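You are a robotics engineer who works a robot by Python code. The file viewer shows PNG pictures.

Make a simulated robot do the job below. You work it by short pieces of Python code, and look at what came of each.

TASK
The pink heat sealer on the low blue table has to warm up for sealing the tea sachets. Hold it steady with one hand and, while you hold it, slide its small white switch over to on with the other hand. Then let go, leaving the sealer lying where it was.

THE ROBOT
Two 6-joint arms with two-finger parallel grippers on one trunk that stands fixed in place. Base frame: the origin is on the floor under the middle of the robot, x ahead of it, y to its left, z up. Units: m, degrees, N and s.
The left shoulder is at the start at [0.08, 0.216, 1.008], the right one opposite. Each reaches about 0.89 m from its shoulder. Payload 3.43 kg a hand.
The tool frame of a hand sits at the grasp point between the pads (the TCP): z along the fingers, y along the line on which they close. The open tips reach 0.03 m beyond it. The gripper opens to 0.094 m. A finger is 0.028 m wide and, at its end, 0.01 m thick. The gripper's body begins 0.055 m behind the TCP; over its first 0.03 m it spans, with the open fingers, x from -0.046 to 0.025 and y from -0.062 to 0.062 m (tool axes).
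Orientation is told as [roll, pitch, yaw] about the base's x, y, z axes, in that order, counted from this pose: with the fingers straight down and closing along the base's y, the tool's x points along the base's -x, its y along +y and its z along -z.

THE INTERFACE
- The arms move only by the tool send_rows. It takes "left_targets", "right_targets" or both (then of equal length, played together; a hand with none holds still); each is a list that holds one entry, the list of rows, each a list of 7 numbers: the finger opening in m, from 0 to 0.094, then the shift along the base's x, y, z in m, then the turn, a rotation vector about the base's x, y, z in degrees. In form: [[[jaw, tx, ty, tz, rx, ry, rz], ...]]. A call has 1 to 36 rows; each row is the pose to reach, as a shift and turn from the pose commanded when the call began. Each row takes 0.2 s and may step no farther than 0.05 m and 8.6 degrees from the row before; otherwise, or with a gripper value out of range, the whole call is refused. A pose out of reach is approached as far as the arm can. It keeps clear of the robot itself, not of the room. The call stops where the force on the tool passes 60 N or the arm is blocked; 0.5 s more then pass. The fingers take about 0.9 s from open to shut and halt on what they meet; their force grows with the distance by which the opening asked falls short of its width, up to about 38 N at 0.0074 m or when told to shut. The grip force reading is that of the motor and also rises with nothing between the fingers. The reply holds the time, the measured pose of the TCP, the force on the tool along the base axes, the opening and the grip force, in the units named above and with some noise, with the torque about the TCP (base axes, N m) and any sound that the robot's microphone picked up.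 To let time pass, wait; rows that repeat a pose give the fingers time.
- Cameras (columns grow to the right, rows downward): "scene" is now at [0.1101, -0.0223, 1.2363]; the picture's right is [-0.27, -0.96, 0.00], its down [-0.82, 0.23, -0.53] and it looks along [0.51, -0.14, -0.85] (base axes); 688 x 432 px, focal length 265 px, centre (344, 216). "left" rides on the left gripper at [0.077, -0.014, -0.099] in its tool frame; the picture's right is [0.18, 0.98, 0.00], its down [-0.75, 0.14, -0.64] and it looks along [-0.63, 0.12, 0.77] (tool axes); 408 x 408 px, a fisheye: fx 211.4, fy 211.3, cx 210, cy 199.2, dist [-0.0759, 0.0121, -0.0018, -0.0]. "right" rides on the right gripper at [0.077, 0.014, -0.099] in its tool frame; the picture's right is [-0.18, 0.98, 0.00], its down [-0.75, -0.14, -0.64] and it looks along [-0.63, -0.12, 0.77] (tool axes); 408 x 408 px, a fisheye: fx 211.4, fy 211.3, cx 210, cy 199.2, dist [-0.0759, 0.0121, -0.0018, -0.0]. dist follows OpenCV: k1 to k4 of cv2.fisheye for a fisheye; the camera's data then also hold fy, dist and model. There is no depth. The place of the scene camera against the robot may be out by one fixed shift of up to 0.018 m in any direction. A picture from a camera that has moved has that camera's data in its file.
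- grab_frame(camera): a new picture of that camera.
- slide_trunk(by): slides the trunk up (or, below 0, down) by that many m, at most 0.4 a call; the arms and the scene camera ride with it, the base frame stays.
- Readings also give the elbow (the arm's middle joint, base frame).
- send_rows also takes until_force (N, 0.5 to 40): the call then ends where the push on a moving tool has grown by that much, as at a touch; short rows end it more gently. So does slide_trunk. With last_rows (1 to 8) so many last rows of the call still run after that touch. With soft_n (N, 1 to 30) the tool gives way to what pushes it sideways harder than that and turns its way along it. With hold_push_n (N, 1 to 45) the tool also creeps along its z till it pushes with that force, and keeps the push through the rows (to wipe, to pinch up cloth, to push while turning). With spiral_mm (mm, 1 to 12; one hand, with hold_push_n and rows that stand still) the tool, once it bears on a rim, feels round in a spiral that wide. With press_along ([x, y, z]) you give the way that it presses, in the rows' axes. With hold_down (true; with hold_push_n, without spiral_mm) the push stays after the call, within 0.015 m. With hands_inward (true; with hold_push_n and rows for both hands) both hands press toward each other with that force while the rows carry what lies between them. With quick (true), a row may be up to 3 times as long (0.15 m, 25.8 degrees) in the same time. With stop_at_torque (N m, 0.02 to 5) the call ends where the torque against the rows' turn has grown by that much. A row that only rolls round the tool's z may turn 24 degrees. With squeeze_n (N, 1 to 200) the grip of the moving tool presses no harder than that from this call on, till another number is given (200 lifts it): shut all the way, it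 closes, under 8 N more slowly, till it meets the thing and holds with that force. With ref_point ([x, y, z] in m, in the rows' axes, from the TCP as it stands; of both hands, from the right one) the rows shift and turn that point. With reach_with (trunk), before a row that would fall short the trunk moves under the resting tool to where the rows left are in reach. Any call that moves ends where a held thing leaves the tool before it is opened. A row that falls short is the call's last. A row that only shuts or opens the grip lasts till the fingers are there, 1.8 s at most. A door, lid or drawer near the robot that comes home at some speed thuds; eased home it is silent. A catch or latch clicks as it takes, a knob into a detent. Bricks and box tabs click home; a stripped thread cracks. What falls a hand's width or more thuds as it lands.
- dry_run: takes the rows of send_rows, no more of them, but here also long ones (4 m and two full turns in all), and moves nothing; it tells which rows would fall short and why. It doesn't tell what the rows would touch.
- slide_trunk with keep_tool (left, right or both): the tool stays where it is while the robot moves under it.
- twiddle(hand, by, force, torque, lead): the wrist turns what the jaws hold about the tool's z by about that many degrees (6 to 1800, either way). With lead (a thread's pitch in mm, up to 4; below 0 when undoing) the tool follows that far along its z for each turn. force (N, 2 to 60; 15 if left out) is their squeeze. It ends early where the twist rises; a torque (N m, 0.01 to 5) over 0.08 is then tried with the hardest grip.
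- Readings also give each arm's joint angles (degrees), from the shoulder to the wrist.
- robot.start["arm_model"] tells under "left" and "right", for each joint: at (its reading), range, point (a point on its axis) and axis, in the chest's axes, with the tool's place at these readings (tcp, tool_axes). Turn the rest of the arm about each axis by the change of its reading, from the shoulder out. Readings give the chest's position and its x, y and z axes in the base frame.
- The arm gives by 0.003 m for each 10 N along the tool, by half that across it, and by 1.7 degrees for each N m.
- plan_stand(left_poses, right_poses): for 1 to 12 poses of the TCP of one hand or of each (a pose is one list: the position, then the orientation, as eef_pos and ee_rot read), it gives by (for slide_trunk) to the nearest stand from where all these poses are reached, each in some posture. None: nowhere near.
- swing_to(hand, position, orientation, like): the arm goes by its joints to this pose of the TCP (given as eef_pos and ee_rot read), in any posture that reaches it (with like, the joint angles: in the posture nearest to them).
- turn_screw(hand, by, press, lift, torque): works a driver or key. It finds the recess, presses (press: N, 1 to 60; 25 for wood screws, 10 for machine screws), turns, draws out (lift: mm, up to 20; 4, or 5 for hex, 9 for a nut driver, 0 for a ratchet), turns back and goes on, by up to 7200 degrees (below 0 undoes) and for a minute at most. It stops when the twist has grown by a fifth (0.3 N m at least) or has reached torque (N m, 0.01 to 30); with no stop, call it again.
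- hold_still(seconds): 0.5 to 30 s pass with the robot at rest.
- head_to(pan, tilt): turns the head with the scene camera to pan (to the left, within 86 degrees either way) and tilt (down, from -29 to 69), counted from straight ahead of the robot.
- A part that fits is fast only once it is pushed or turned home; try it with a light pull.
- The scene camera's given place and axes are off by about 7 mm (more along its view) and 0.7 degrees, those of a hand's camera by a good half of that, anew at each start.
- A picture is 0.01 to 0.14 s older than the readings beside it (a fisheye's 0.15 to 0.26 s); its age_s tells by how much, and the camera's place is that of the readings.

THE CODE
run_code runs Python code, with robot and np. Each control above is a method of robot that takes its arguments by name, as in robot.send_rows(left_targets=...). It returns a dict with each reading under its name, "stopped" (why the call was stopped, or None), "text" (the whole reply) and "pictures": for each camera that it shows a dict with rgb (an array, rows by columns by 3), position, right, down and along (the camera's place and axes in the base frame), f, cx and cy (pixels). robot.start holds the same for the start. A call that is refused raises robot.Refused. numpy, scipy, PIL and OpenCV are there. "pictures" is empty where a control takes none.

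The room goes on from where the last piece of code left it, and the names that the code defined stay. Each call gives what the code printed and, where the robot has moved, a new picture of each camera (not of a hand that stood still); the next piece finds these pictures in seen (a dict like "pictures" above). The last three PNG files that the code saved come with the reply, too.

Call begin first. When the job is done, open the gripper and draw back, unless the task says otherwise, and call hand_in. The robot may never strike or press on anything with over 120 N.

Request:
begin()

```text
The code runs in /workdir/runs/start0.
t: 0.0
left_eef_pos: [0.3743, 0.1101, 0.4906]
left_ee_rot: [0.0, 0.1, -0.2]
left_force: [1.4, -0.2, -0.6]
left_ft_torque: [-0.01, 0.02, -0.01]
left_gripper_width: 0.0941
left_grasp_force: 0.1
left_joint angles: [-19.6, -6.5, 0.0, 112.1, 0.0, -105.6, 19.6]
left_elbow: [0.0783, 0.2171, 0.6437]
right_eef_pos: [0.4798, -0.3275, 0.5507]
right_ee_rot: [0.0, 0.0, 0.0]
right_force: [0.8, 0.3, -0.4]
right_ft_torque: [0.0, -0.02, 0.01]
right_gripper_width: 0.0941
right_grasp_force: 0.2
right_joint angles: [15.8, 11.7, 0.0, 101.8, 0.0, -113.5, -15.7]
right_elbow: [0.1835, -0.2458, 0.657]
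trunk travel left (down, up): [-0.339, 0.501]
chest position: [0.0001, -0.0009, 1.0103]
chest axes: [[1.0, -0.0002, -0.0002], [0.0002, 1.0, 0.0], [0.0002, 0.0, 1.0]]
head pan, tilt: [-15.6, 57.9]
at 0 s; pictures: scene, right, left
```

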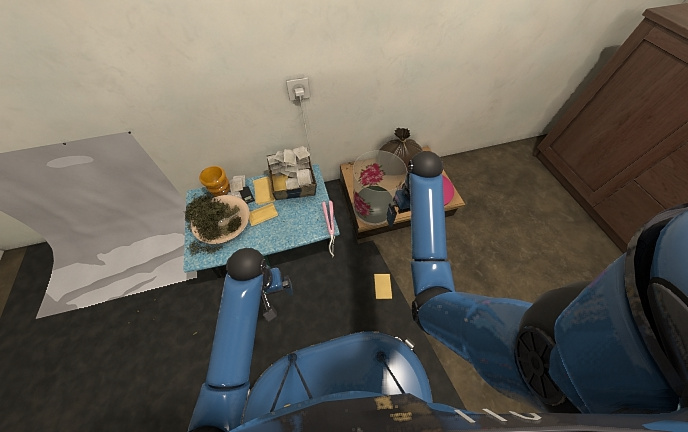

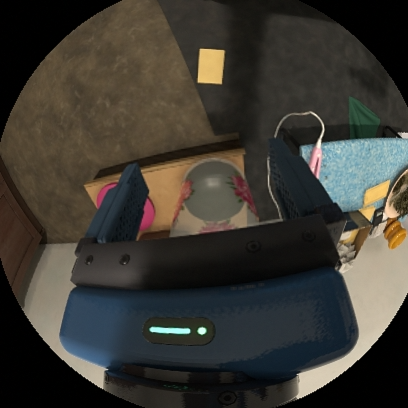

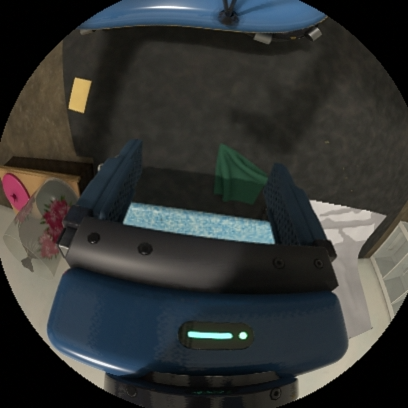

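```python
from PIL import Image
import cv2
s=robot.start
print({k:v for k,v in s.items() if k not in('pictures','text')})
for k,p in s['pictures'].items():
    print(k,{a:b for a,b in p.items() if a!='rgb'})
def crop(p,box,sc,name):
    im=Image.fromarray(p['rgb']).crop(box)
    im=im.resize((im.width*sc,im.height*sc),Image.BICUBIC); im.save(name)
crop(s['pictures']['scene'],(170,120,390,300),5,'a.png')
crop(s['pictures']['right'],(250,80,408,280),5,'b.png')
```

```text
{'stopped': None, 't': 0.0, 'left_eef_pos': [0.3743, 0.1101, 0.4906], 'left_ee_rot': [0.0, 0.1, -0.2], 'left_force': [1.4, -0.2, -0.6], 'left_ft_torque': [-0.01, 0.02, -0.01], 'left_gripper_width': 0.0941, 'left_grasp_force': 0.1, 'left_joint angles': [-19.6, -6.5, 0.0, 112.1, 0.0, -105.6, 19.6], 'left_elbow': [0.0783, 0.2171, 0.6437], 'right_eef_pos': [0.4798, -0.3275, 0.5507], 'right_ee_rot': [0.0, 0.0, 0.0], 'right_force': [0.8, 0.3, -0.4], 'right_ft_torque': [0.0, -0.02, 0.01], 'right_gripper_width': 0.0941, 'right_grasp_force': 0.2, 'right_joint angles': [15.8, 11.7, 0.0, 101.8, 0.0, -113.5, -15.7], 'right_elbow': [0.1835, -0.2458, 0.657], 'trunk travel left (down, up)': [-0.339, 0.501], 'chest position': [0.0001, -0.0009, 1.0103], 'chest axes': [[1.0, -0.0002, -0.0002], [0.0002, 1.0, 0.0], [0.0002, 0.0, 1.0]], 'head pan, tilt': [-15.6, 57.9], 'arm_model': {'left': {'at': [-19.63, -6.49, 0.0, 112.12, -0.01, -105.57, 19.56], 'range': [[-107.0, 107.0], [-66.0, 124.0], [0.0, 0.0], [2.0, 147.0], [-164.0, 164.0], [-115.0, 115.0], [-172.0, 172.0]], 'point': [[0.0798, 0.2157, 0.0991], [0.0798, 0.2157, -0.0028], [0.0683, 0.2198, -0.1108], [0.0759, 0.2171, -0.3671], [0.1775, 0.1809, -0.3753], [0.3733, 0.111, -0.3171], [0.3734, 0.111, -0.3871]], 'axis': [[-0.0002, 0.0, 1.0], [-0.3359, -0.9419, 0.0], [0.0, 0.0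, 0.0], [-0.3359, -0.9419, 0.0], [-0.9071, 0.3234, -0.2695], [-0.3358, -0.9419, -0.0001], [-0.0011, 0.0002, 1.0]], 'slides': [False, False, False, False, False, False, False], 'tcp': [0.3736, 0.111, -0.5221], 'tool_axes': [[-1.0, 0.0012, -0.0011], [0.0012, 1.0, -0.0002], [0.0011, -0.0002, -1.0]]}, 'right': {'at': [15.75, 11.65, 0.0, 101.8, 0.0, -113.46, -15.74], 'range': [[-107.0, 107.0], [-66.0, 124.0], [0.0, 0.0], [2.0, 147.0], [-164.0, 164.0], [-115.0, 115.0], [-172.0, 172.0]], 'point': [[0.0798, -0.2156, 0.0991], [0.0798, -0.2156, -0.0028], [0.101, -0.2216, -0.1093], [0.1852, -0.2453, -0.3502], [0.2891, -0.2746, -0.3437], [0.4798, -0.3284, -0.2577], [0.4798, -0.3284, -0.3277]], 'axis': [[0.0002, 0.0, -1.0], [-0.2715, -0.9624, 0.0], [0.0, 0.0, 0.0], [-0.2715, -0.9624, 0.0], [0.8828, -0.2491, 0.3982], [-0.2715, -0.9624, 0.0], [0.0002, -0.0001, -1.0]], 'slides': [False, False, False, False, False, False, False], 'tcp': [0.4798, -0.3284, -0.4627], 'tool_axes': [[-1.0, 0.0003, -0.0002], [0.0003, 1.0, -0.0001], [0.0002, -0.0001, -1.0]]}}}
scene {'position': array([ 0.1101, -0.0223,  1.2363]), 'right': array([-0.2687, -0.9632,  0.    ]), 'down': array([-0.8158,  0.2275, -0.5317]), 'along': array([ 0.5122, -0.1429, -0.8469]), 'f': 265.2, 'cx': 344.0, 'cy': 216.0, 'age_s': 0.044}
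right {'position': array([ 0.4023, -0.3147,  0.6502]), 'right': array([1.845e-01, 9.828e-01, 4.000e-04]), 'down': array([ 0.7535, -0.1416,  0.642 ]), 'along': array([ 0.6309, -0.1182, -0.7667]), 'f': 211.4, 'cx': 210.0, 'cy': 199.2, 'fy': 211.3, 'dist': array([-0.0759,  0.0121, -0.0018, -0.    ]), 'model': 'fisheye', 'age_s': 0.223}
left {'position': array([0.2962, 0.0977, 0.5914]), 'right': array([-1.823e-01,  9.833e-01,  2.000e-04]), 'down': array([0.7533, 0.1396, 0.6426]), 'along': array([ 0.6318,  0.1173, -0.7662]), 'f': 211.4, 'cx': 210.0, 'cy': 199.2, 'fy': 211.3, 'dist': array([-0.0759,  0.0121, -0.0018, -0.    ]), 'model': 'fisheye', 'age_s': 0.237}
at 0 s; pictures: a.png, b.png
```

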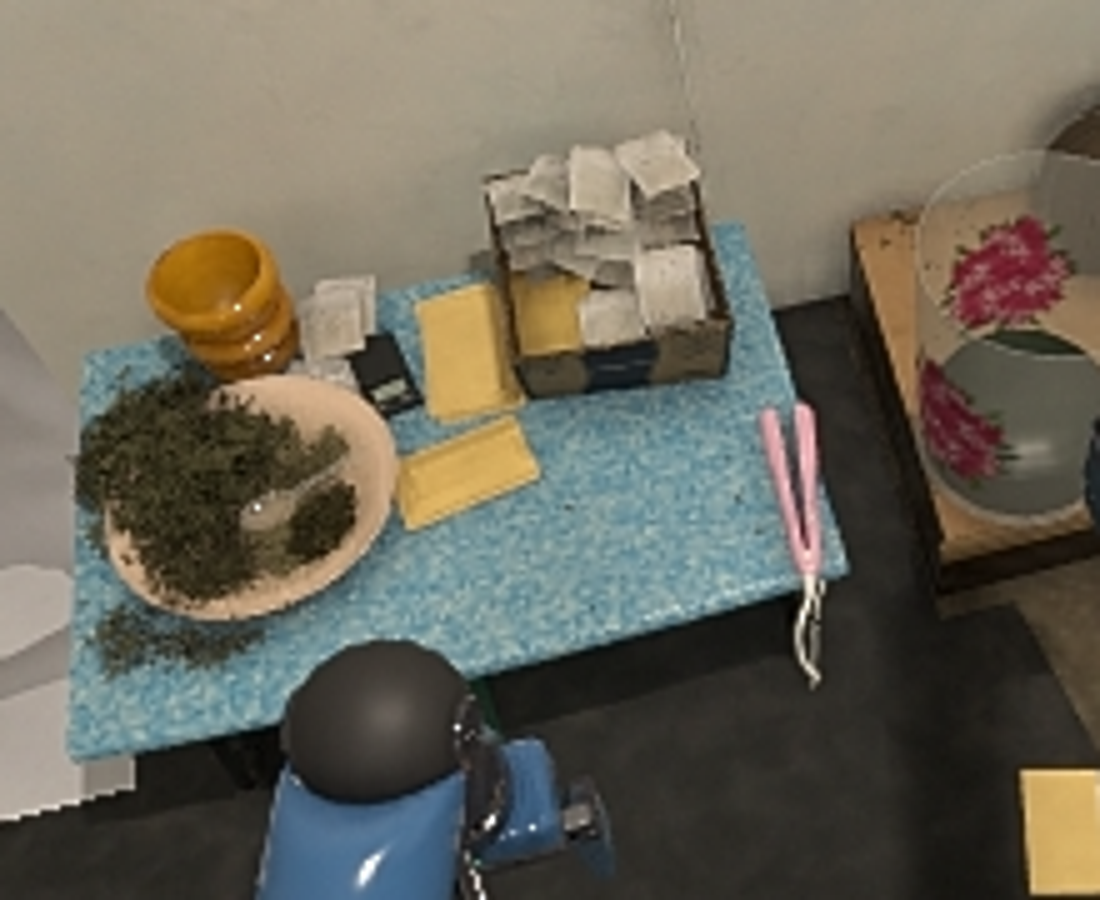

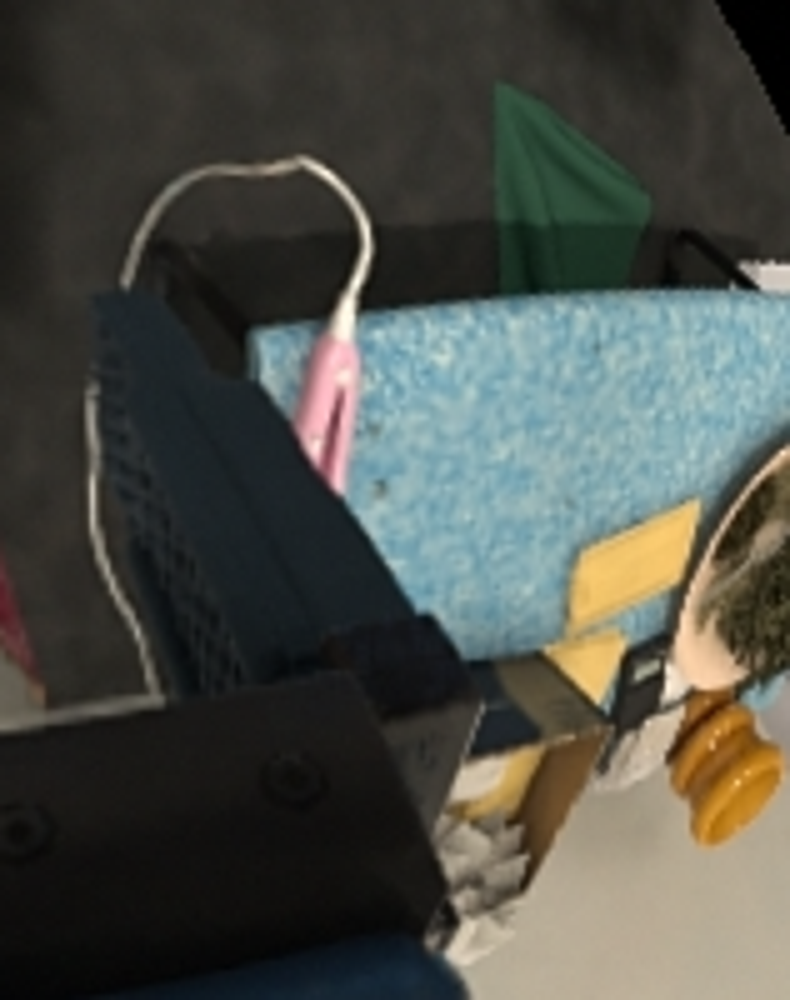

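```python
from scipy.spatial.transform import Rotation as Rot
def ray(p,u,v):
    if p.get('model')=='fisheye':
        x=(u-p['cx'])/p['f']; y=(v-p['cy'])/p['fy']; rd=np.hypot(x,y); k=p['dist']; th=rd
        for _ in range(20):
            t2=th*th
            f=th*(1+k[0]*t2+k[1]*t2**2+k[2]*t2**3+k[3]*t2**4)-rd
            df=1+3*k[0]*t2+5*k[1]*t2**2+7*k[2]*t2**3+9*k[3]*t2**4
            th-=f/df
        s_=np.sin(th)/max(rd,1e-9); d=np.array([x*s_,y*s_,np.cos(th)])
    else:
        d=np.array([(u-p['cx'])/p['f'],(v-p['cy'])/p['f'],1.])
    w=d[0]*p['right']+d[1]*p['down']+d[2]*p['along']
    return np.array(p['position']),w/np.linalg.norm(w)
def proj(p,X):
    X=np.atleast_2d(X)-p['position']
    x=X@p['right'];y=X@p['down'];z=X@p['along']
    if p.get('model')=='fisheye':
        r=np.hypot(x,y); th=np.arctan2(r,z);k=p['dist'];t2=th*th
        rd=th*(1+k[0]*t2+k[1]*t2**2+k[2]*t2**3+k[3]*t2**4)
        return np.stack([p['cx']+p['f']*rd*x/np.maximum(r,1e-9),p['cy']+p['fy']*rd*y/np.maximum(r,1e-9)],-1)
    return np.stack([p['cx']+p['f']*x/z,p['cy']+p['f']*y/z],-1)
def tri(obs):
    A=np.zeros((3,3));b=np.zeros(3);rs=[ray(*o) for o in obs]
    for o,d in rs:
        M=np.eye(3)-np.outer(d,d);A+=M;b+=M@o
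    X=np.linalg.solve(A,b)
    return X,[float(np.linalg.norm(np.cross(X-o,d))) for o,d in rs]
def onz(p,u,v,z):
    o,d=ray(p,u,v);return o+d*(z-o[2])/d[2]
np.set_printoptions(precision=4,suppress=True)
S=s['pictures']['scene'];R0=s['pictures']['right']
print('corner',tri([(S,170+848/5,120+572/5),(R0,250+250/5,80+328/5)]))
print('tail',tri([(S,170+808/5,120+575/5),(R0,250+340/5,80+338/5)]))
print('yellow',tri([(S,170+405/5,120+530/5),(R0,250+698/5,80+500/5)]))
print('yellow',tri([(S,170+540/5,120+475/5),(R0,250+578/5,80+552/5)]))
for z in(0.25,0.27,0.3):
  print(z,[onz(S,170+a/5,120+b/5,z) for a,b in[(808,575),(770,410),(805,405),(848,572),(742,225),(70,760),(728,378),(525,398)]])
```

```text
corner (array([ 0.6235, -0.147 ,  0.2424]), [0.003469116938893773, 0.0034691169388937357])
tail (array([ 0.6175, -0.1113,  0.268 ]), [0.002442140387212432, 0.002442140387212456])
yellow (array([0.7529, 0.2064, 0.2625]), [0.0032123384590740474, 0.003212338459074037])
yellow (array([0.7748, 0.0885, 0.2659]), [0.003272287129255283, 0.0032722871292553872])
0.25 [array([ 0.6298, -0.1132,  0.25  ]), array([ 0.8033, -0.1214,  0.25  ]), array([ 0.8002, -0.1534,  0.25  ]), array([ 0.6235, -0.1463,  0.25  ]), array([ 1.0307, -0.1464,  0.25  ]), array([0.6263, 0.4777, 0.25  ]), array([ 0.8489, -0.0924,  0.25  ]), array([0.8765, 0.0912, 0.25  ])]
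0.27 [array([ 0.6193, -0.1114,  0.27  ]), array([ 0.7893, -0.1194,  0.27  ]), array([ 0.7862, -0.1507,  0.27  ]), array([ 0.6131, -0.1438,  0.27  ]), array([ 1.012 , -0.1439,  0.27  ]), array([0.6159, 0.4676, 0.27  ]), array([ 0.8339, -0.0909,  0.27  ]), array([0.861 , 0.0889, 0.27  ])]
0.3 [array([ 0.6035, -0.1086,  0.3   ]), array([ 0.7682, -0.1164,  0.3   ]), array([ 0.7652, -0.1467,  0.3   ]), array([ 0.5975, -0.14  ,  0.3   ]), array([ 0.984 , -0.1401,  0.3   ]), array([0.6002, 0.4524, 0.3   ]), array([ 0.8114, -0.0888,  0.3   ]), array([0.8377, 0.0854, 0.3   ])]
at 0 s; pictures: none, as the robot has not moved
```

```python
print(robot.plan_stand(left_poses=[[0.70,-0.12,0.27,0,0,0],[0.78,-0.12,0.27,0,0,0]],right_poses=[[0.64,-0.12,0.27,0,0,0],[0.78,-0.12,0.27,0,0,0]]))
r=robot.slide_trunk(by=-0.22,keep_tool='both')
print(r['text'])
```

```text
{'stopped': None, 'text': 'by: None', 'by': None, 'pictures': {}}
t: 0.8
left_eef_pos: [0.3739, 0.1119, 0.4926]
left_ee_rot: [0.0, 0.0, -0.2]
left_force: [-0.1, 0.4, 0.0]
left_ft_torque: [0.01, 0.01, 0.06]
left_gripper_width: 0.0941
left_grasp_force: 0.1
left_joint angles: [-19.6, -6.2, 0.0, 113.5, 0.0, -107.2, 19.6]
left_elbow: [0.0773, 0.2143, 0.6383]
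right_eef_pos: [0.4812, -0.3266, 0.5513]
right_ee_rot: [0.0, 0.0, 0.0]
right_force: [-0.4, 0.6, -0.2]
right_ft_torque: [-0.01, 0.0, -0.01]
right_gripper_width: 0.0941
right_grasp_force: 0.1
right_joint angles: [15.8, 12.1, 0.0, 102.9, 0.0, -114.9, -15.7]
right_elbow: [0.1884, -0.2448, 0.6544]
right hand out of reach, approached as far as the arm can: row 1
trunk travel left (down, up): [-0.33, 0.51]
chest position: [-0.0003, 0.0005, 1.0022]
chest axes: [[1.0, 0.0, -0.0001], [0.0, 1.0, 0.0], [0.0001, 0.0, 1.0]]
head pan, tilt: [-15.6, 57.9]
at 1 s; pictures: scene
```

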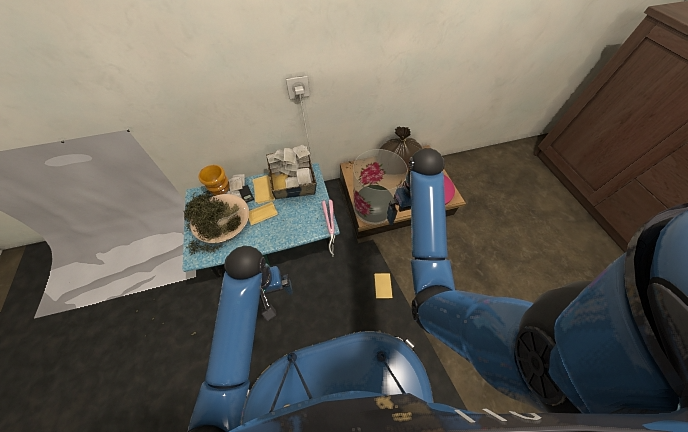

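```python
from scipy.optimize import least_squares
AM=s['arm_model']; RB=np.diag([-1.,1,-1])
def e2R(e): return Rot.from_euler('xyz',e,degrees=True).as_matrix()@RB
def R2e(R): return Rot.from_matrix(R@RB.T).as_euler('xyz',degrees=True)
def fk(h,q,cz,allp=False):
    m=AM[h];R=np.eye(3);t=np.zeros(3);pts=[]
    for i in range(7):
        a=np.array(m['axis'][i]);p=np.array(m['point'][i]);pts.append(R@p+t+[0,0,cz])
        if i==2: continue
        Ri=Rot.from_rotvec(a/np.linalg.norm(a)*np.radians(q[i]-m['at'][i])).as_matrix()
        t=t+R@(p-Ri@p);R=R@Ri
    P=R@np.array(m['tcp'])+t+[0,0,cz];Rt=R@np.array(m['tool_axes']).T
    return (P,Rt,pts) if allp else (P,Rt)
IDX=[0,1,3,4,5,6]
def ik(h,P,R,cz,q0=None):
    m=AM[h];q0=np.array(m['at'] if q0 is None else q0,float);rg=np.array(m['range'])[IDX]
    def f(x):
        q=np.zeros(7);q[IDX]=x;p,r_=fk(h,q,cz)
        return np.r_[(p-P)*1000,Rot.from_matrix(r_@R.T).as_rotvec()*200]
    o=least_squares(f,np.clip(q0[IDX],rg[:,0]+.1,rg[:,1]-.1),bounds=(rg[:,0],rg[:,1]))
    q=np.zeros(7);q[IDX]=o.x
    return q.round(1),round(float(np.linalg.norm(o.fun)),2)
last=r
def pose(h): return np.array(last[h+'_eef_pos']),e2R(last[h+'_ee_rot'])
def short(r):
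    for h in('left','right'):
        print(h,r[h+'_eef_pos'],r[h+'_ee_rot'],'F',r[h+'_force'],'T',r[h+'_ft_torque'],'w',r[h+'_gripper_width'],r[h+'_grasp_force'],'q',r[h+'_joint angles'])
    extra=[l for l in r['text'].split('\n') if not l.startswith(('left_','right_','chest axes','head pan','trunk travel'))]
    print('stopped',r['stopped'],extra)
JAW={'left':0.094,'right':0.094}
def mkrows(h,P,R,jaw,n):
    p0,r0=pose(h);d=np.array(P)-p0;rv=Rot.from_matrix(R@r0.T).as_rotvec(degrees=True)
    return [[float(jaw)]+list(map(float,d*(i+1)/n))+list(map(float,rv*(i+1)/n)) for i in range(n)]
def move(step=0.025,astep=5,quiet=False,kw={},**tg):
    global last
    n=1
    for h,t in tg.items():
        p0,r0=pose(h)
        n=max(n,int(np.ceil(np.linalg.norm(np.array(t[0])-p0)/step)),int(np.ceil(np.degrees(Rot.from_matrix(t[1]@r0.T).magnitude())/astep)))
    n=min(n,36)
    a={}
    for h,t in tg.items():
        if len(t)>2: JAW[h]=t[2]
        a[h+'_targets']=[mkrows(h,t[0],t[1],JAW[h],n)]
    last=robot.send_rows(**a,**kw)
    if not quiet: short(last)
    return last
for cz in(1.0,0.9,0.8,0.72,0.68):
    print(cz,ik('right',np.array([0.58,-0.16,0.47]),e2R([0,-15,0]),cz),ik('left',np.array([0.53,0.15,0.47]),e2R([0,-15,0]),cz))
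```

```text
1.0 (array([ -7.1,  15.2,   0. ,  83.3,  -1.8, -83.7,   7. ]), 0.0) (array([ -9.4,   7.5,   0. ,  93.7,  -2.4, -86.4,   9.2]), 0.0)
0.9 (array([  -7.1,   18.1,    0. ,   97.4,   -1.9, -100.7,    6.5]), 0.0) (array([  -9.4,   11.1,    0. ,  107.5,   -2.5, -103.7,    8.5]), 0.0)
0.8 (array([  -7.1,   24.6,    0. ,  106.5,   -2.1, -115. ,    5.9]), 5.36) (array([  -9.4,   16.4,    0. ,  117.7,   -2.8, -115. ,    7.7]), 17.84)
0.72 (array([  -7.2,   27.2,    0. ,  113.3,   -2.5, -115. ,    5.5]), 45.08) (array([  -9.6,   18.8,    0. ,  125. ,   -3.5, -115. ,    7.1]), 58.13)
0.68 (array([  -7.3,   29.2,    0. ,  115.8,   -2.8, -115. ,    5.3]), 63.87) (array([  -9.8,   20.8,    0. ,  127.8,   -4. , -115. ,    6.8]), 77.56)
at 1 s; pictures: none, as the robot has not moved
```

```python
move(right=([0.58,-0.16,0.45],e2R([0,-15,0])),left=([0.53,0.15,0.44],e2R([0,-20,0])))
last=robot.slide_trunk(by=-0.18,keep_tool='both');short(last)
```

```text
left [0.5308, 0.149, 0.4361] [0.0, -20.0, 0.2] F [-0.3, -0.2, 0.7] T [0.04, 0.03, 0.01] w 0.0941 0.0 q [-9.9, 4.7, 0.0, 89.0, -3.4, -74.0, 10.5]
right [0.5776, -0.1638, 0.4491] [0.0, -14.9, 0.1] F [0.0, -0.2, 0.2] T [-0.01, 0.04, 0.03] w 0.0941 0.1 q [-6.7, 14.8, 0.0, 79.3, -1.7, -79.1, 6.7]
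stopped None ['t: 3.8', "left joints allow a turn about the tool's z of: [180.0, -160.0]", "right joints allow a turn about the tool's z of: [160.0, -180.0]", 'chest position: [-0.0002, 0.0005, 1.0022]']
left [0.5306, 0.1497, 0.4376] [-0.3, -20.1, 0.3] F [-0.1, -0.7, 0.1] T [-0.03, -0.01, 0.02] w 0.0941 0.0 q [-9.9, 11.2, 0.0, 114.6, -3.4, -105.9, 8.6]
right [0.578, -0.1638, 0.4495] [0.0, -15.0, 0.1] F [1.0, 0.3, 0.0] T [0.0, 0.03, 0.02] w 0.0941 0.1 q [-6.7, 21.2, 0.0, 103.4, -1.8, -109.6, 5.8]
stopped None ['t: 6.9', 'chest position: [0.0009, -0.0, 0.8227]']
at 7 s; pictures: scene, right, left
```

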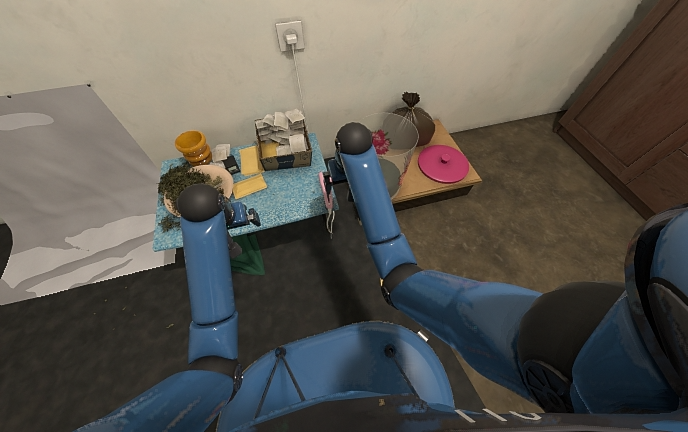

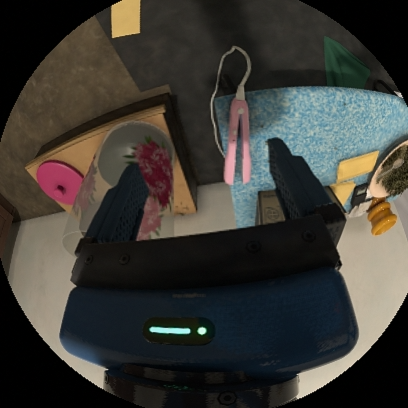

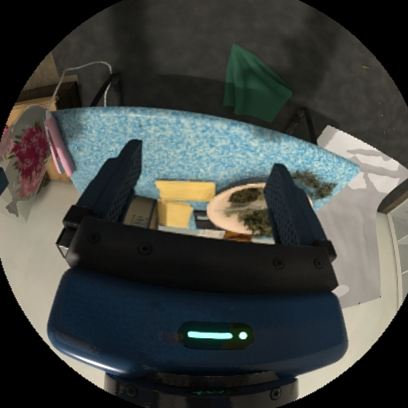

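```python
V1={k:dict(v) for k,v in seen.items()}
move(right=([0.655,-0.125,0.36],e2R([0,-10,0])),left=([0.58,0.15,0.39],e2R([0,-25,0])))
last=robot.slide_trunk(by=-0.10,keep_tool='both');short(last)
V2=robot.grab_frame(camera='right')['pictures']['right']
crop(V2,(130,30,300,230),5,'a.png')
```

```text
left [0.5795, 0.1501, 0.3883] [0.3, -25.1, 0.0] F [-0.4, 0.0, 0.6] T [0.0, -0.02, -0.01] w 0.0941 0.1 q [-9.2, 12.3, 0.0, 102.2, -4.3, -89.7, 8.4]
right [0.6537, -0.1258, 0.3604] [0.0, -10.0, 0.1] F [0.5, 0.4, 0.1] T [0.0, -0.01, 0.02] w 0.0941 0.1 q [-9.5, 32.6, 0.0, 68.5, -1.7, -91.3, 9.3]
stopped None ['t: 8.4', "left joints allow a turn about the tool's z of: [180.0, -160.0]", "right joints allow a turn about the tool's z of: [160.0, -180.0]", 'chest position: [0.0007, -0.0, 0.8228]']
left [0.5797, 0.15, 0.3884] [0.3, -25.1, 0.0] F [0.3, 0.4, 0.1] T [0.02, 0.01, -0.01] w 0.0941 0.0 q [-9.3, 19.2, 0.0, 111.8, -4.5, -106.2, 7.1]
right [0.6541, -0.1259, 0.3607] [0.0, -10.1, 0.1] F [0.4, -0.4, 0.2] T [-0.02, -0.01, 0.01] w 0.0941 0.0 q [-9.5, 36.4, 0.0, 80.1, -1.7, -106.6, 8.9]
stopped None ['t: 10.5', 'chest position: [-0.0006, -0.0001, 0.7235]']
at 11 s; pictures: scene, right, left, a.png
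```

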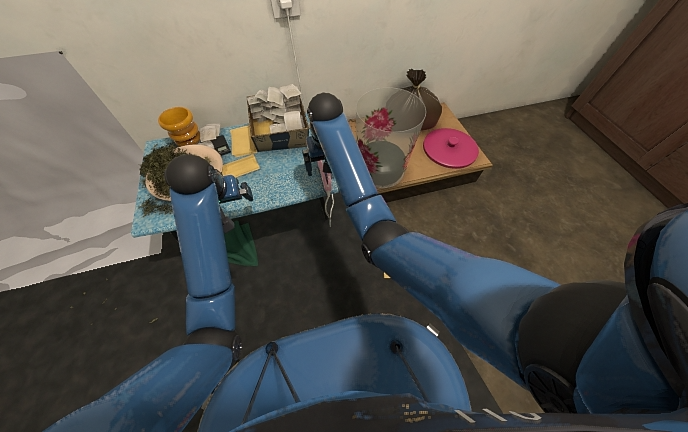

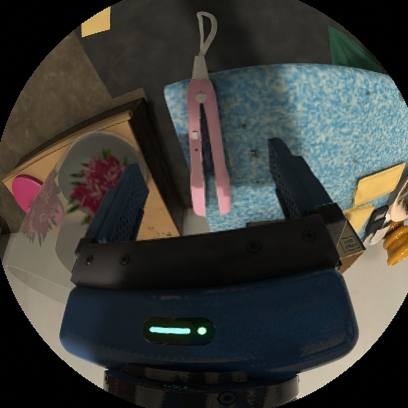

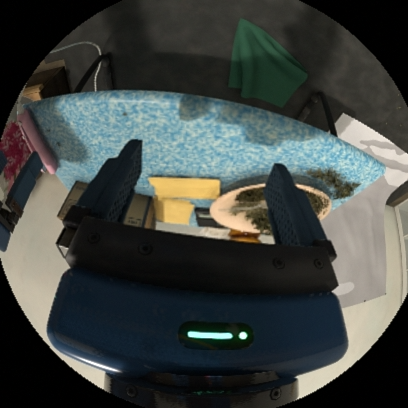

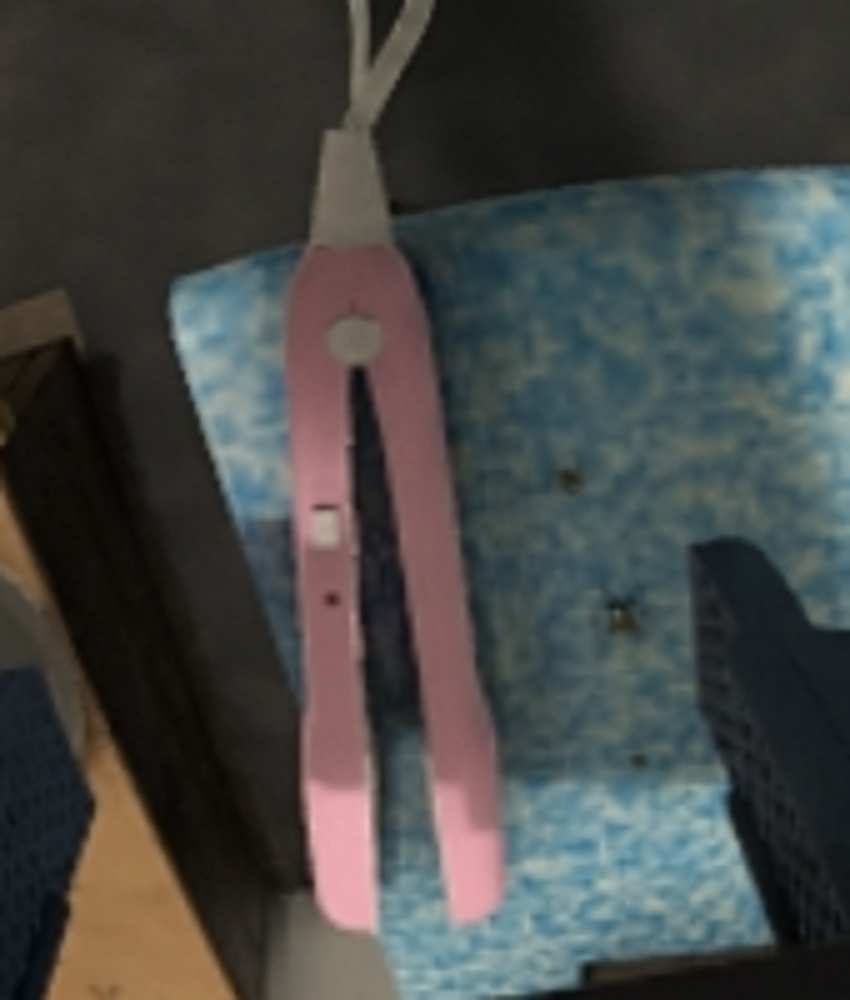

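```python
def snap(cam,n=4):
    ps=[robot.grab_frame(camera=cam)['pictures'][cam] for _ in range(n)]
    p=dict(ps[-1]);p['rgb']=np.mean([q['rgb'].astype(float) for q in ps],0).round().astype(np.uint8)
    for k in('position','right','down','along'): p[k]=np.mean([q[k] for q in ps],0)
    return p
V2=snap('right')
move(right=([0.70,-0.125,0.345],e2R([0,-5,0])));robot.hold_still(seconds=0.5)
V3=snap('right');crop(V3,(130,0,300,200),5,'a.png')
move(right=([0.68,-0.085,0.345],e2R([0,-5,0])));robot.hold_still(seconds=0.5)
V4=snap('right');crop(V4,(80,0,250,200),5,'b.png')
```

```text
left [0.5798, 0.1499, 0.3884] [0.3, -25.1, 0.0] F [-0.1, 0.5, -0.8] T [0.03, 0.01, 0.01] w 0.0941 0.1 q [-9.3, 19.2, 0.0, 111.8, -4.5, -106.2, 7.1]
right [0.6989, -0.1246, 0.3458] [0.2, -5.0, -0.1] F [-0.7, -0.3, 0.1] T [0.0, -0.03, 0.0] w 0.0941 0.1 q [-8.5, 47.2, 0.0, 57.6, -0.5, -99.8, 8.3]
stopped None ['t: 11.4', "right joints allow a turn about the tool's z of: [160.0, -180.0]", 'chest position: [-0.0006, -0.0001, 0.7234]']
left [0.5798, 0.15, 0.3883] [0.3, -25.1, 0.0] F [-0.3, -0.8, 0.5] T [0.03, 0.01, 0.01] w 0.0941 0.1 q [-9.3, 19.2, 0.0, 111.8, -4.5, -106.2, 7.1]
right [0.6797, -0.0861, 0.3455] [-0.3, -5.2, -0.1] F [-0.1, 0.5, 0.0] T [0.01, 0.02, 0.01] w 0.0941 0.0 q [-12.6, 44.8, 0.0, 61.9, -1.5, -101.9, 12.3]
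stopped None ['t: 12.6', "right joints allow a turn about the tool's z of: [160.0, -180.0]", 'chest position: [-0.0006, -0.0001, 0.7235]']
at 13 s; pictures: scene, right, a.png, b.png
```

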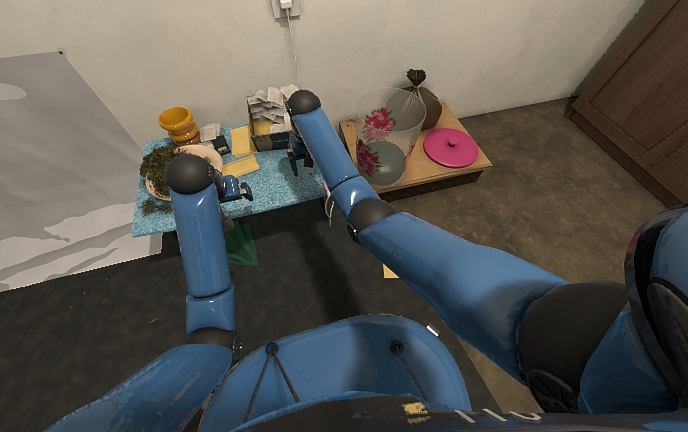

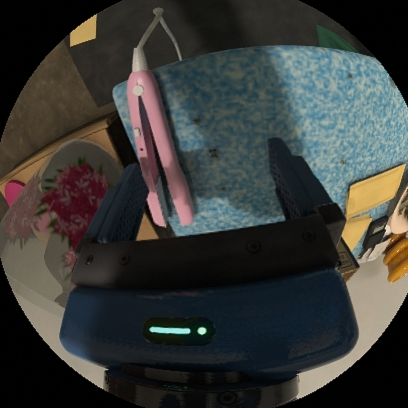

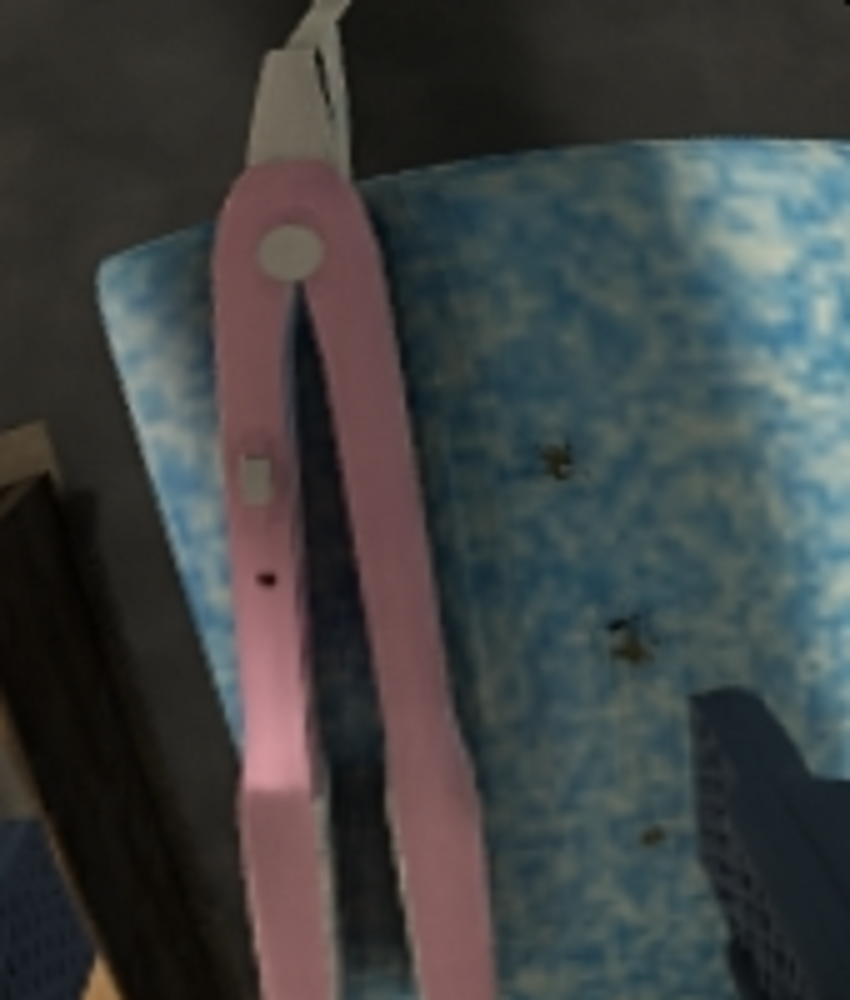

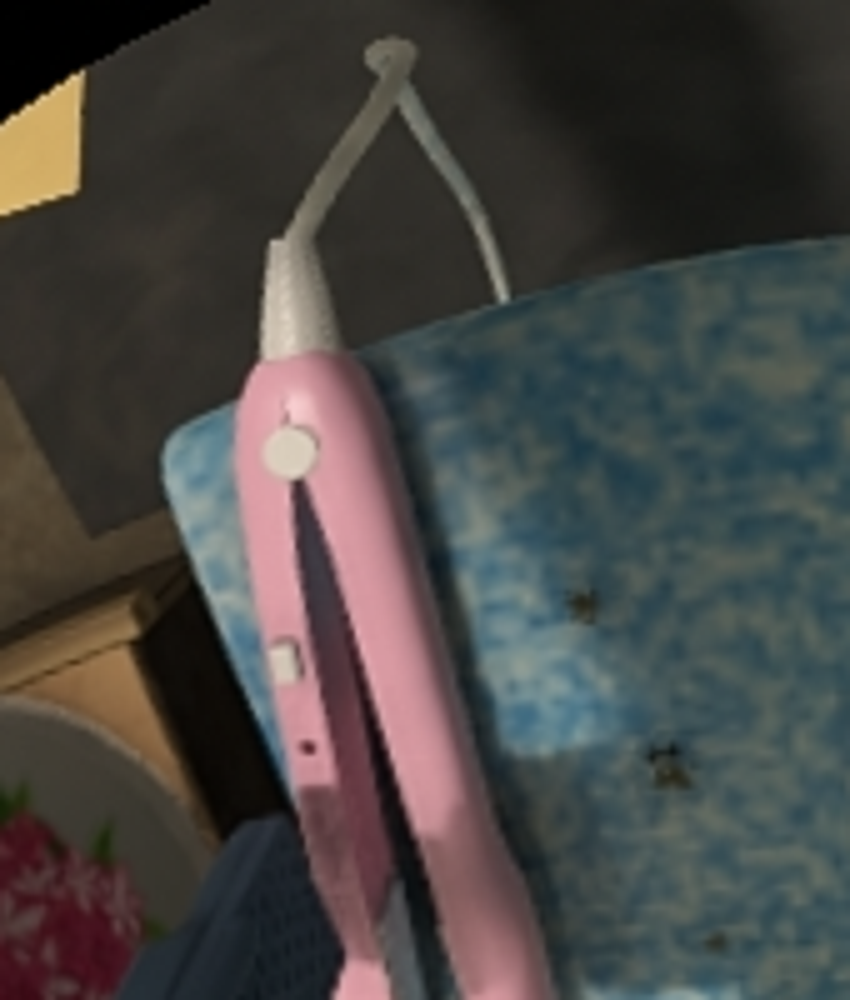

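```python
def c2(a,b): return (V2,130+a/5-.5,30+b/5-.5)
def c3(a,b): return (V3,130+a/5-.5,b/5-.5)
def c4(a,b): return (V4,80+a/5-.5,b/5-.5)
F={'cap':[c2(355,341),c3(292,253),c4(289,454)],'led':[c2(332,599),c3(266,579),c4(308,747)],'sw':[c2(325,528),c3(256,480),c4(283,665)],
'leaf1':[c2(570,480),c3(556,461),c4(582,606)],'leaf2':[c2(623,620),c3(631,647),c4(670,772)],'leaf3':[c2(639,761),c3(653,836),c4(716,942)]}
for k,o in F.items(): print(k,tri(o))
def ortho(p,z,x0,x1,y0,y1,res=0.0002,grid=0.01):
    xs=np.arange(x1,x0,-res);ys=np.arange(y1,y0,-res)
    X,Y=np.meshgrid(xs,ys,indexing='ij')
    uv=proj(p,np.stack([X.ravel(),Y.ravel(),np.full(X.size,z)],1)).astype(np.float32).reshape(*X.shape,2)
    im=cv2.remap(p['rgb'],uv[...,0],uv[...,1],cv2.INTER_CUBIC).copy()
    for x in np.arange(np.ceil(x0/grid)*grid,x1,grid):
        i=int(round((x1-x)/res));cv2.line(im,(0,i),(12,i),(255,255,0),1);cv2.putText(im,'%.3f'%x,(14,i+4),0,0.38,(255,255,0),1)
    for y in np.arange(np.ceil(y0/grid)*grid,y1,grid):
        j=int(round((y1-y)/res));cv2.line(im,(j,0),(j,12),(255,255,0),1);cv2.putText(im,'%.0f'%(y*1000),(j-16,24),0,0.38,(255,255,0),1)
    return im
zt=tri(F['led'])[0][2]
Image.fromarray(np.hstack([ortho(p,zt,0.58,0.80,-0.17,-0.08) for p in(V2,V3,V4)])).save('a.png')
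```

```text
cap (array([ 0.6174, -0.1249,  0.2997]), [0.0005204269447762448, 0.000551916482445913, 0.0008451925590444876])
led (array([ 0.6649, -0.139 ,  0.2986]), [0.0005040083328393393, 0.0007594828744989055, 0.0012159532235426576])
sw (array([ 0.6488, -0.1364,  0.3011]), [0.0005631183943848175, 0.0006697284521703057, 0.0011244527217905637])
leaf1 (array([ 0.6602, -0.0939,  0.2786]), [0.0003518049369673648, 0.0006627328938222676, 0.0009543367316980321])
leaf2 (array([ 0.6957, -0.0856,  0.2782]), [0.0006657246284045657, 0.0006686777357495357, 0.0009637342556231179])
leaf3 (array([ 0.7372, -0.0836,  0.2788]), [0.0004886836872882869, 0.0008279362485808925, 0.001170891125420033])
at 13 s; pictures: a.png
```

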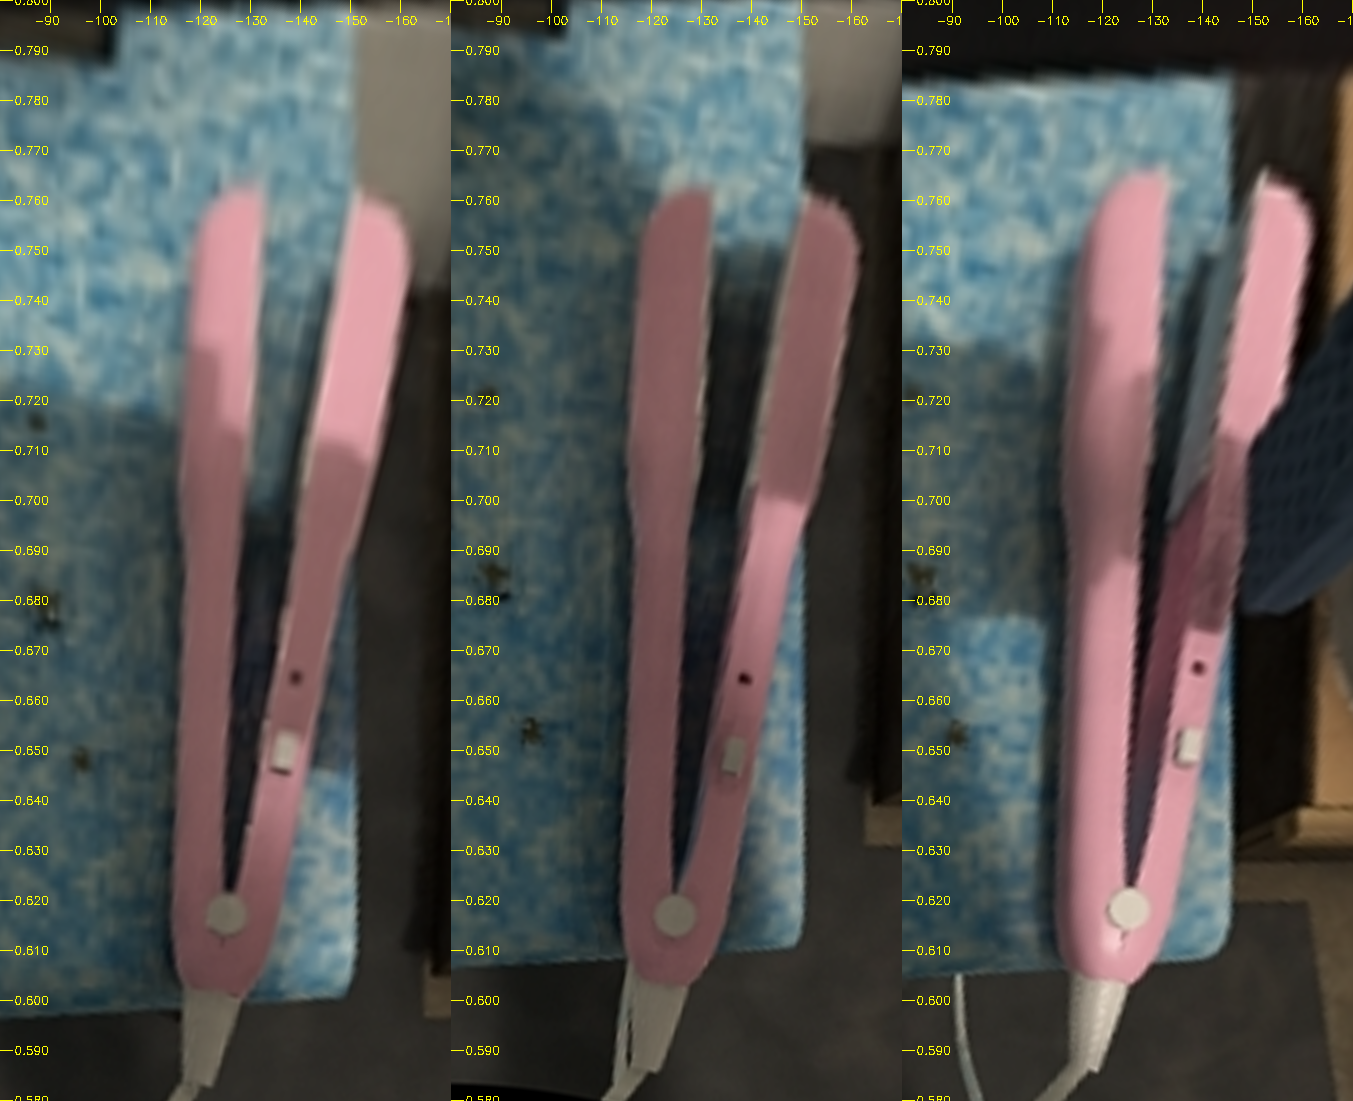

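```python
move(right=([0.715,-0.145,0.355],e2R([0,-32,0])));robot.hold_still(seconds=0.5)
V5=snap('right',8)
u,v=proj(V5,[0.649,-0.1364,0.30])[0];print(u,v,V5['position'])
u=int(u);v=int(v)
crop(V5,(u-40,v-40,u+40,v+50),11,'a.png')
```

```text
left [0.5798, 0.15, 0.3882] [0.3, -25.1, 0.0] F [-0.7, -0.2, 0.8] T [0.03, 0.01, 0.02] w 0.0941 0.1 q [-9.3, 19.2, 0.0, 111.8, -4.5, -106.1, 7.1]
right [0.7161, -0.1428, 0.3541] [0.2, -31.9, 0.0] F [0.3, -0.5, -0.5] T [0.01, -0.03, 0.02] w 0.0941 0.1 q [-7.7, 32.5, 0.0, 80.5, -3.9, -81.4, 7.1]
stopped None ['t: 14.9', "right joints allow a turn about the tool's z of: [160.0, -180.0]", 'chest position: [-0.0006, -0.0001, 0.7235]']
194.45280830484495 43.33459419869436 [ 0.5983 -0.1306  0.3997]
at 15 s; pictures: scene, right, a.png
```

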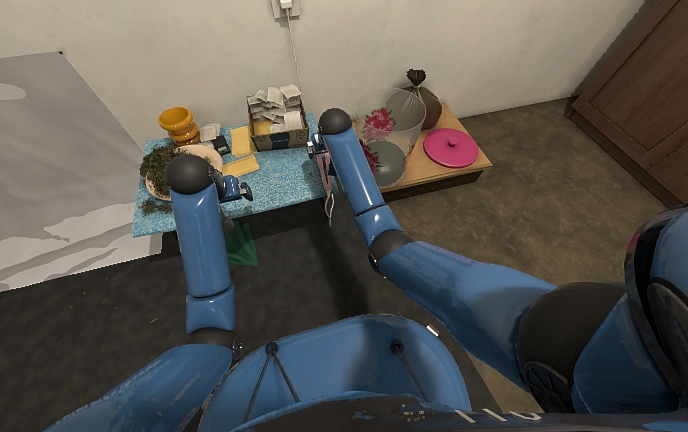

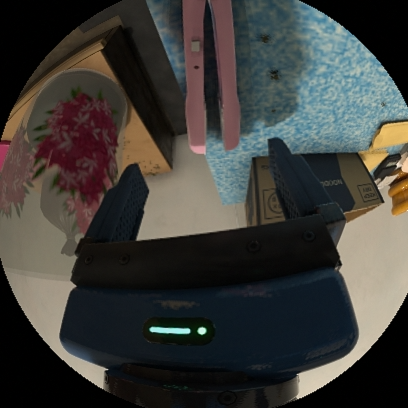

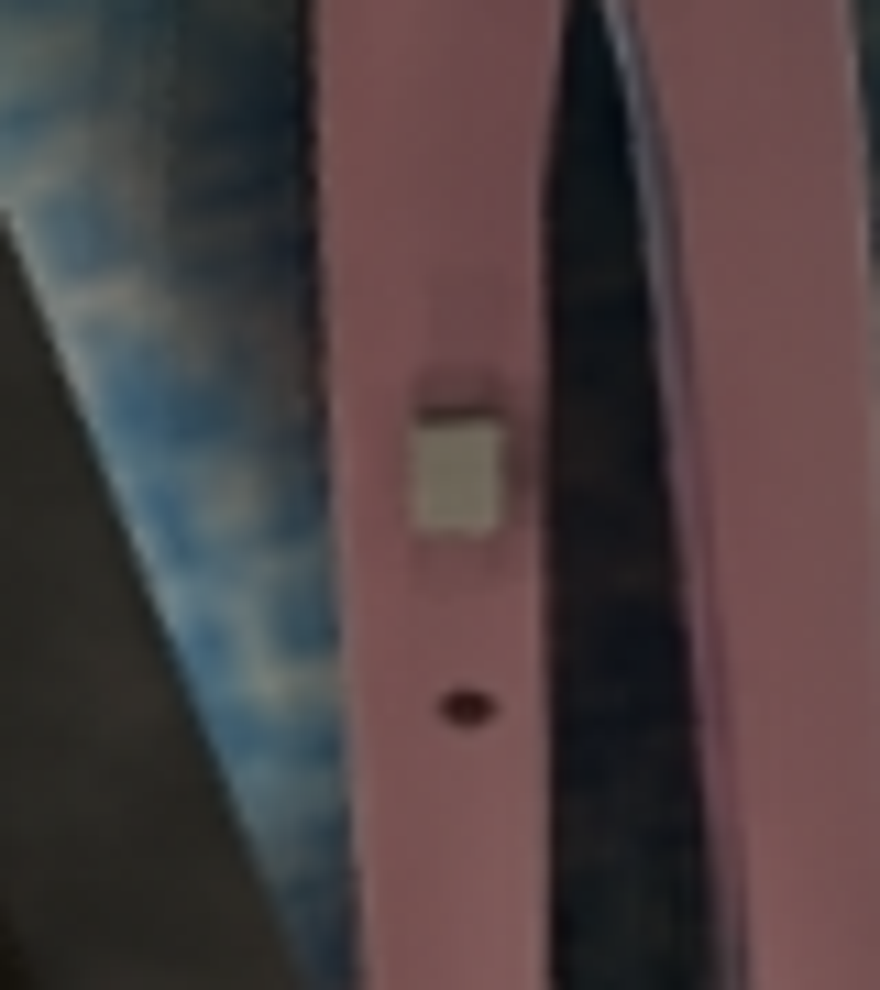

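```python
def enh(p,z=0.2986):
    im=ortho(p,z,0.63,0.675,-0.148,-0.126,res=0.00007,grid=0.005).astype(float)
    c=im[int(im.shape[0]*0.3):int(im.shape[0]*0.38),150:200].reshape(-1,3).mean(0)
    return np.clip((im/c-1)*2.5*128+128,0,255).astype(np.uint8)
Image.fromarray(np.hstack([enh(p) for p in(V2,V3,V4,V5)])).save('a.png')
Image.fromarray(np.hstack([ortho(p,0.2986,0.63,0.675,-0.148,-0.126,res=0.00007,grid=0.005) for p in(V2,V3,V4,V5)])).save('b.png')
```

```text
at 15 s; pictures: a.png, b.png
```

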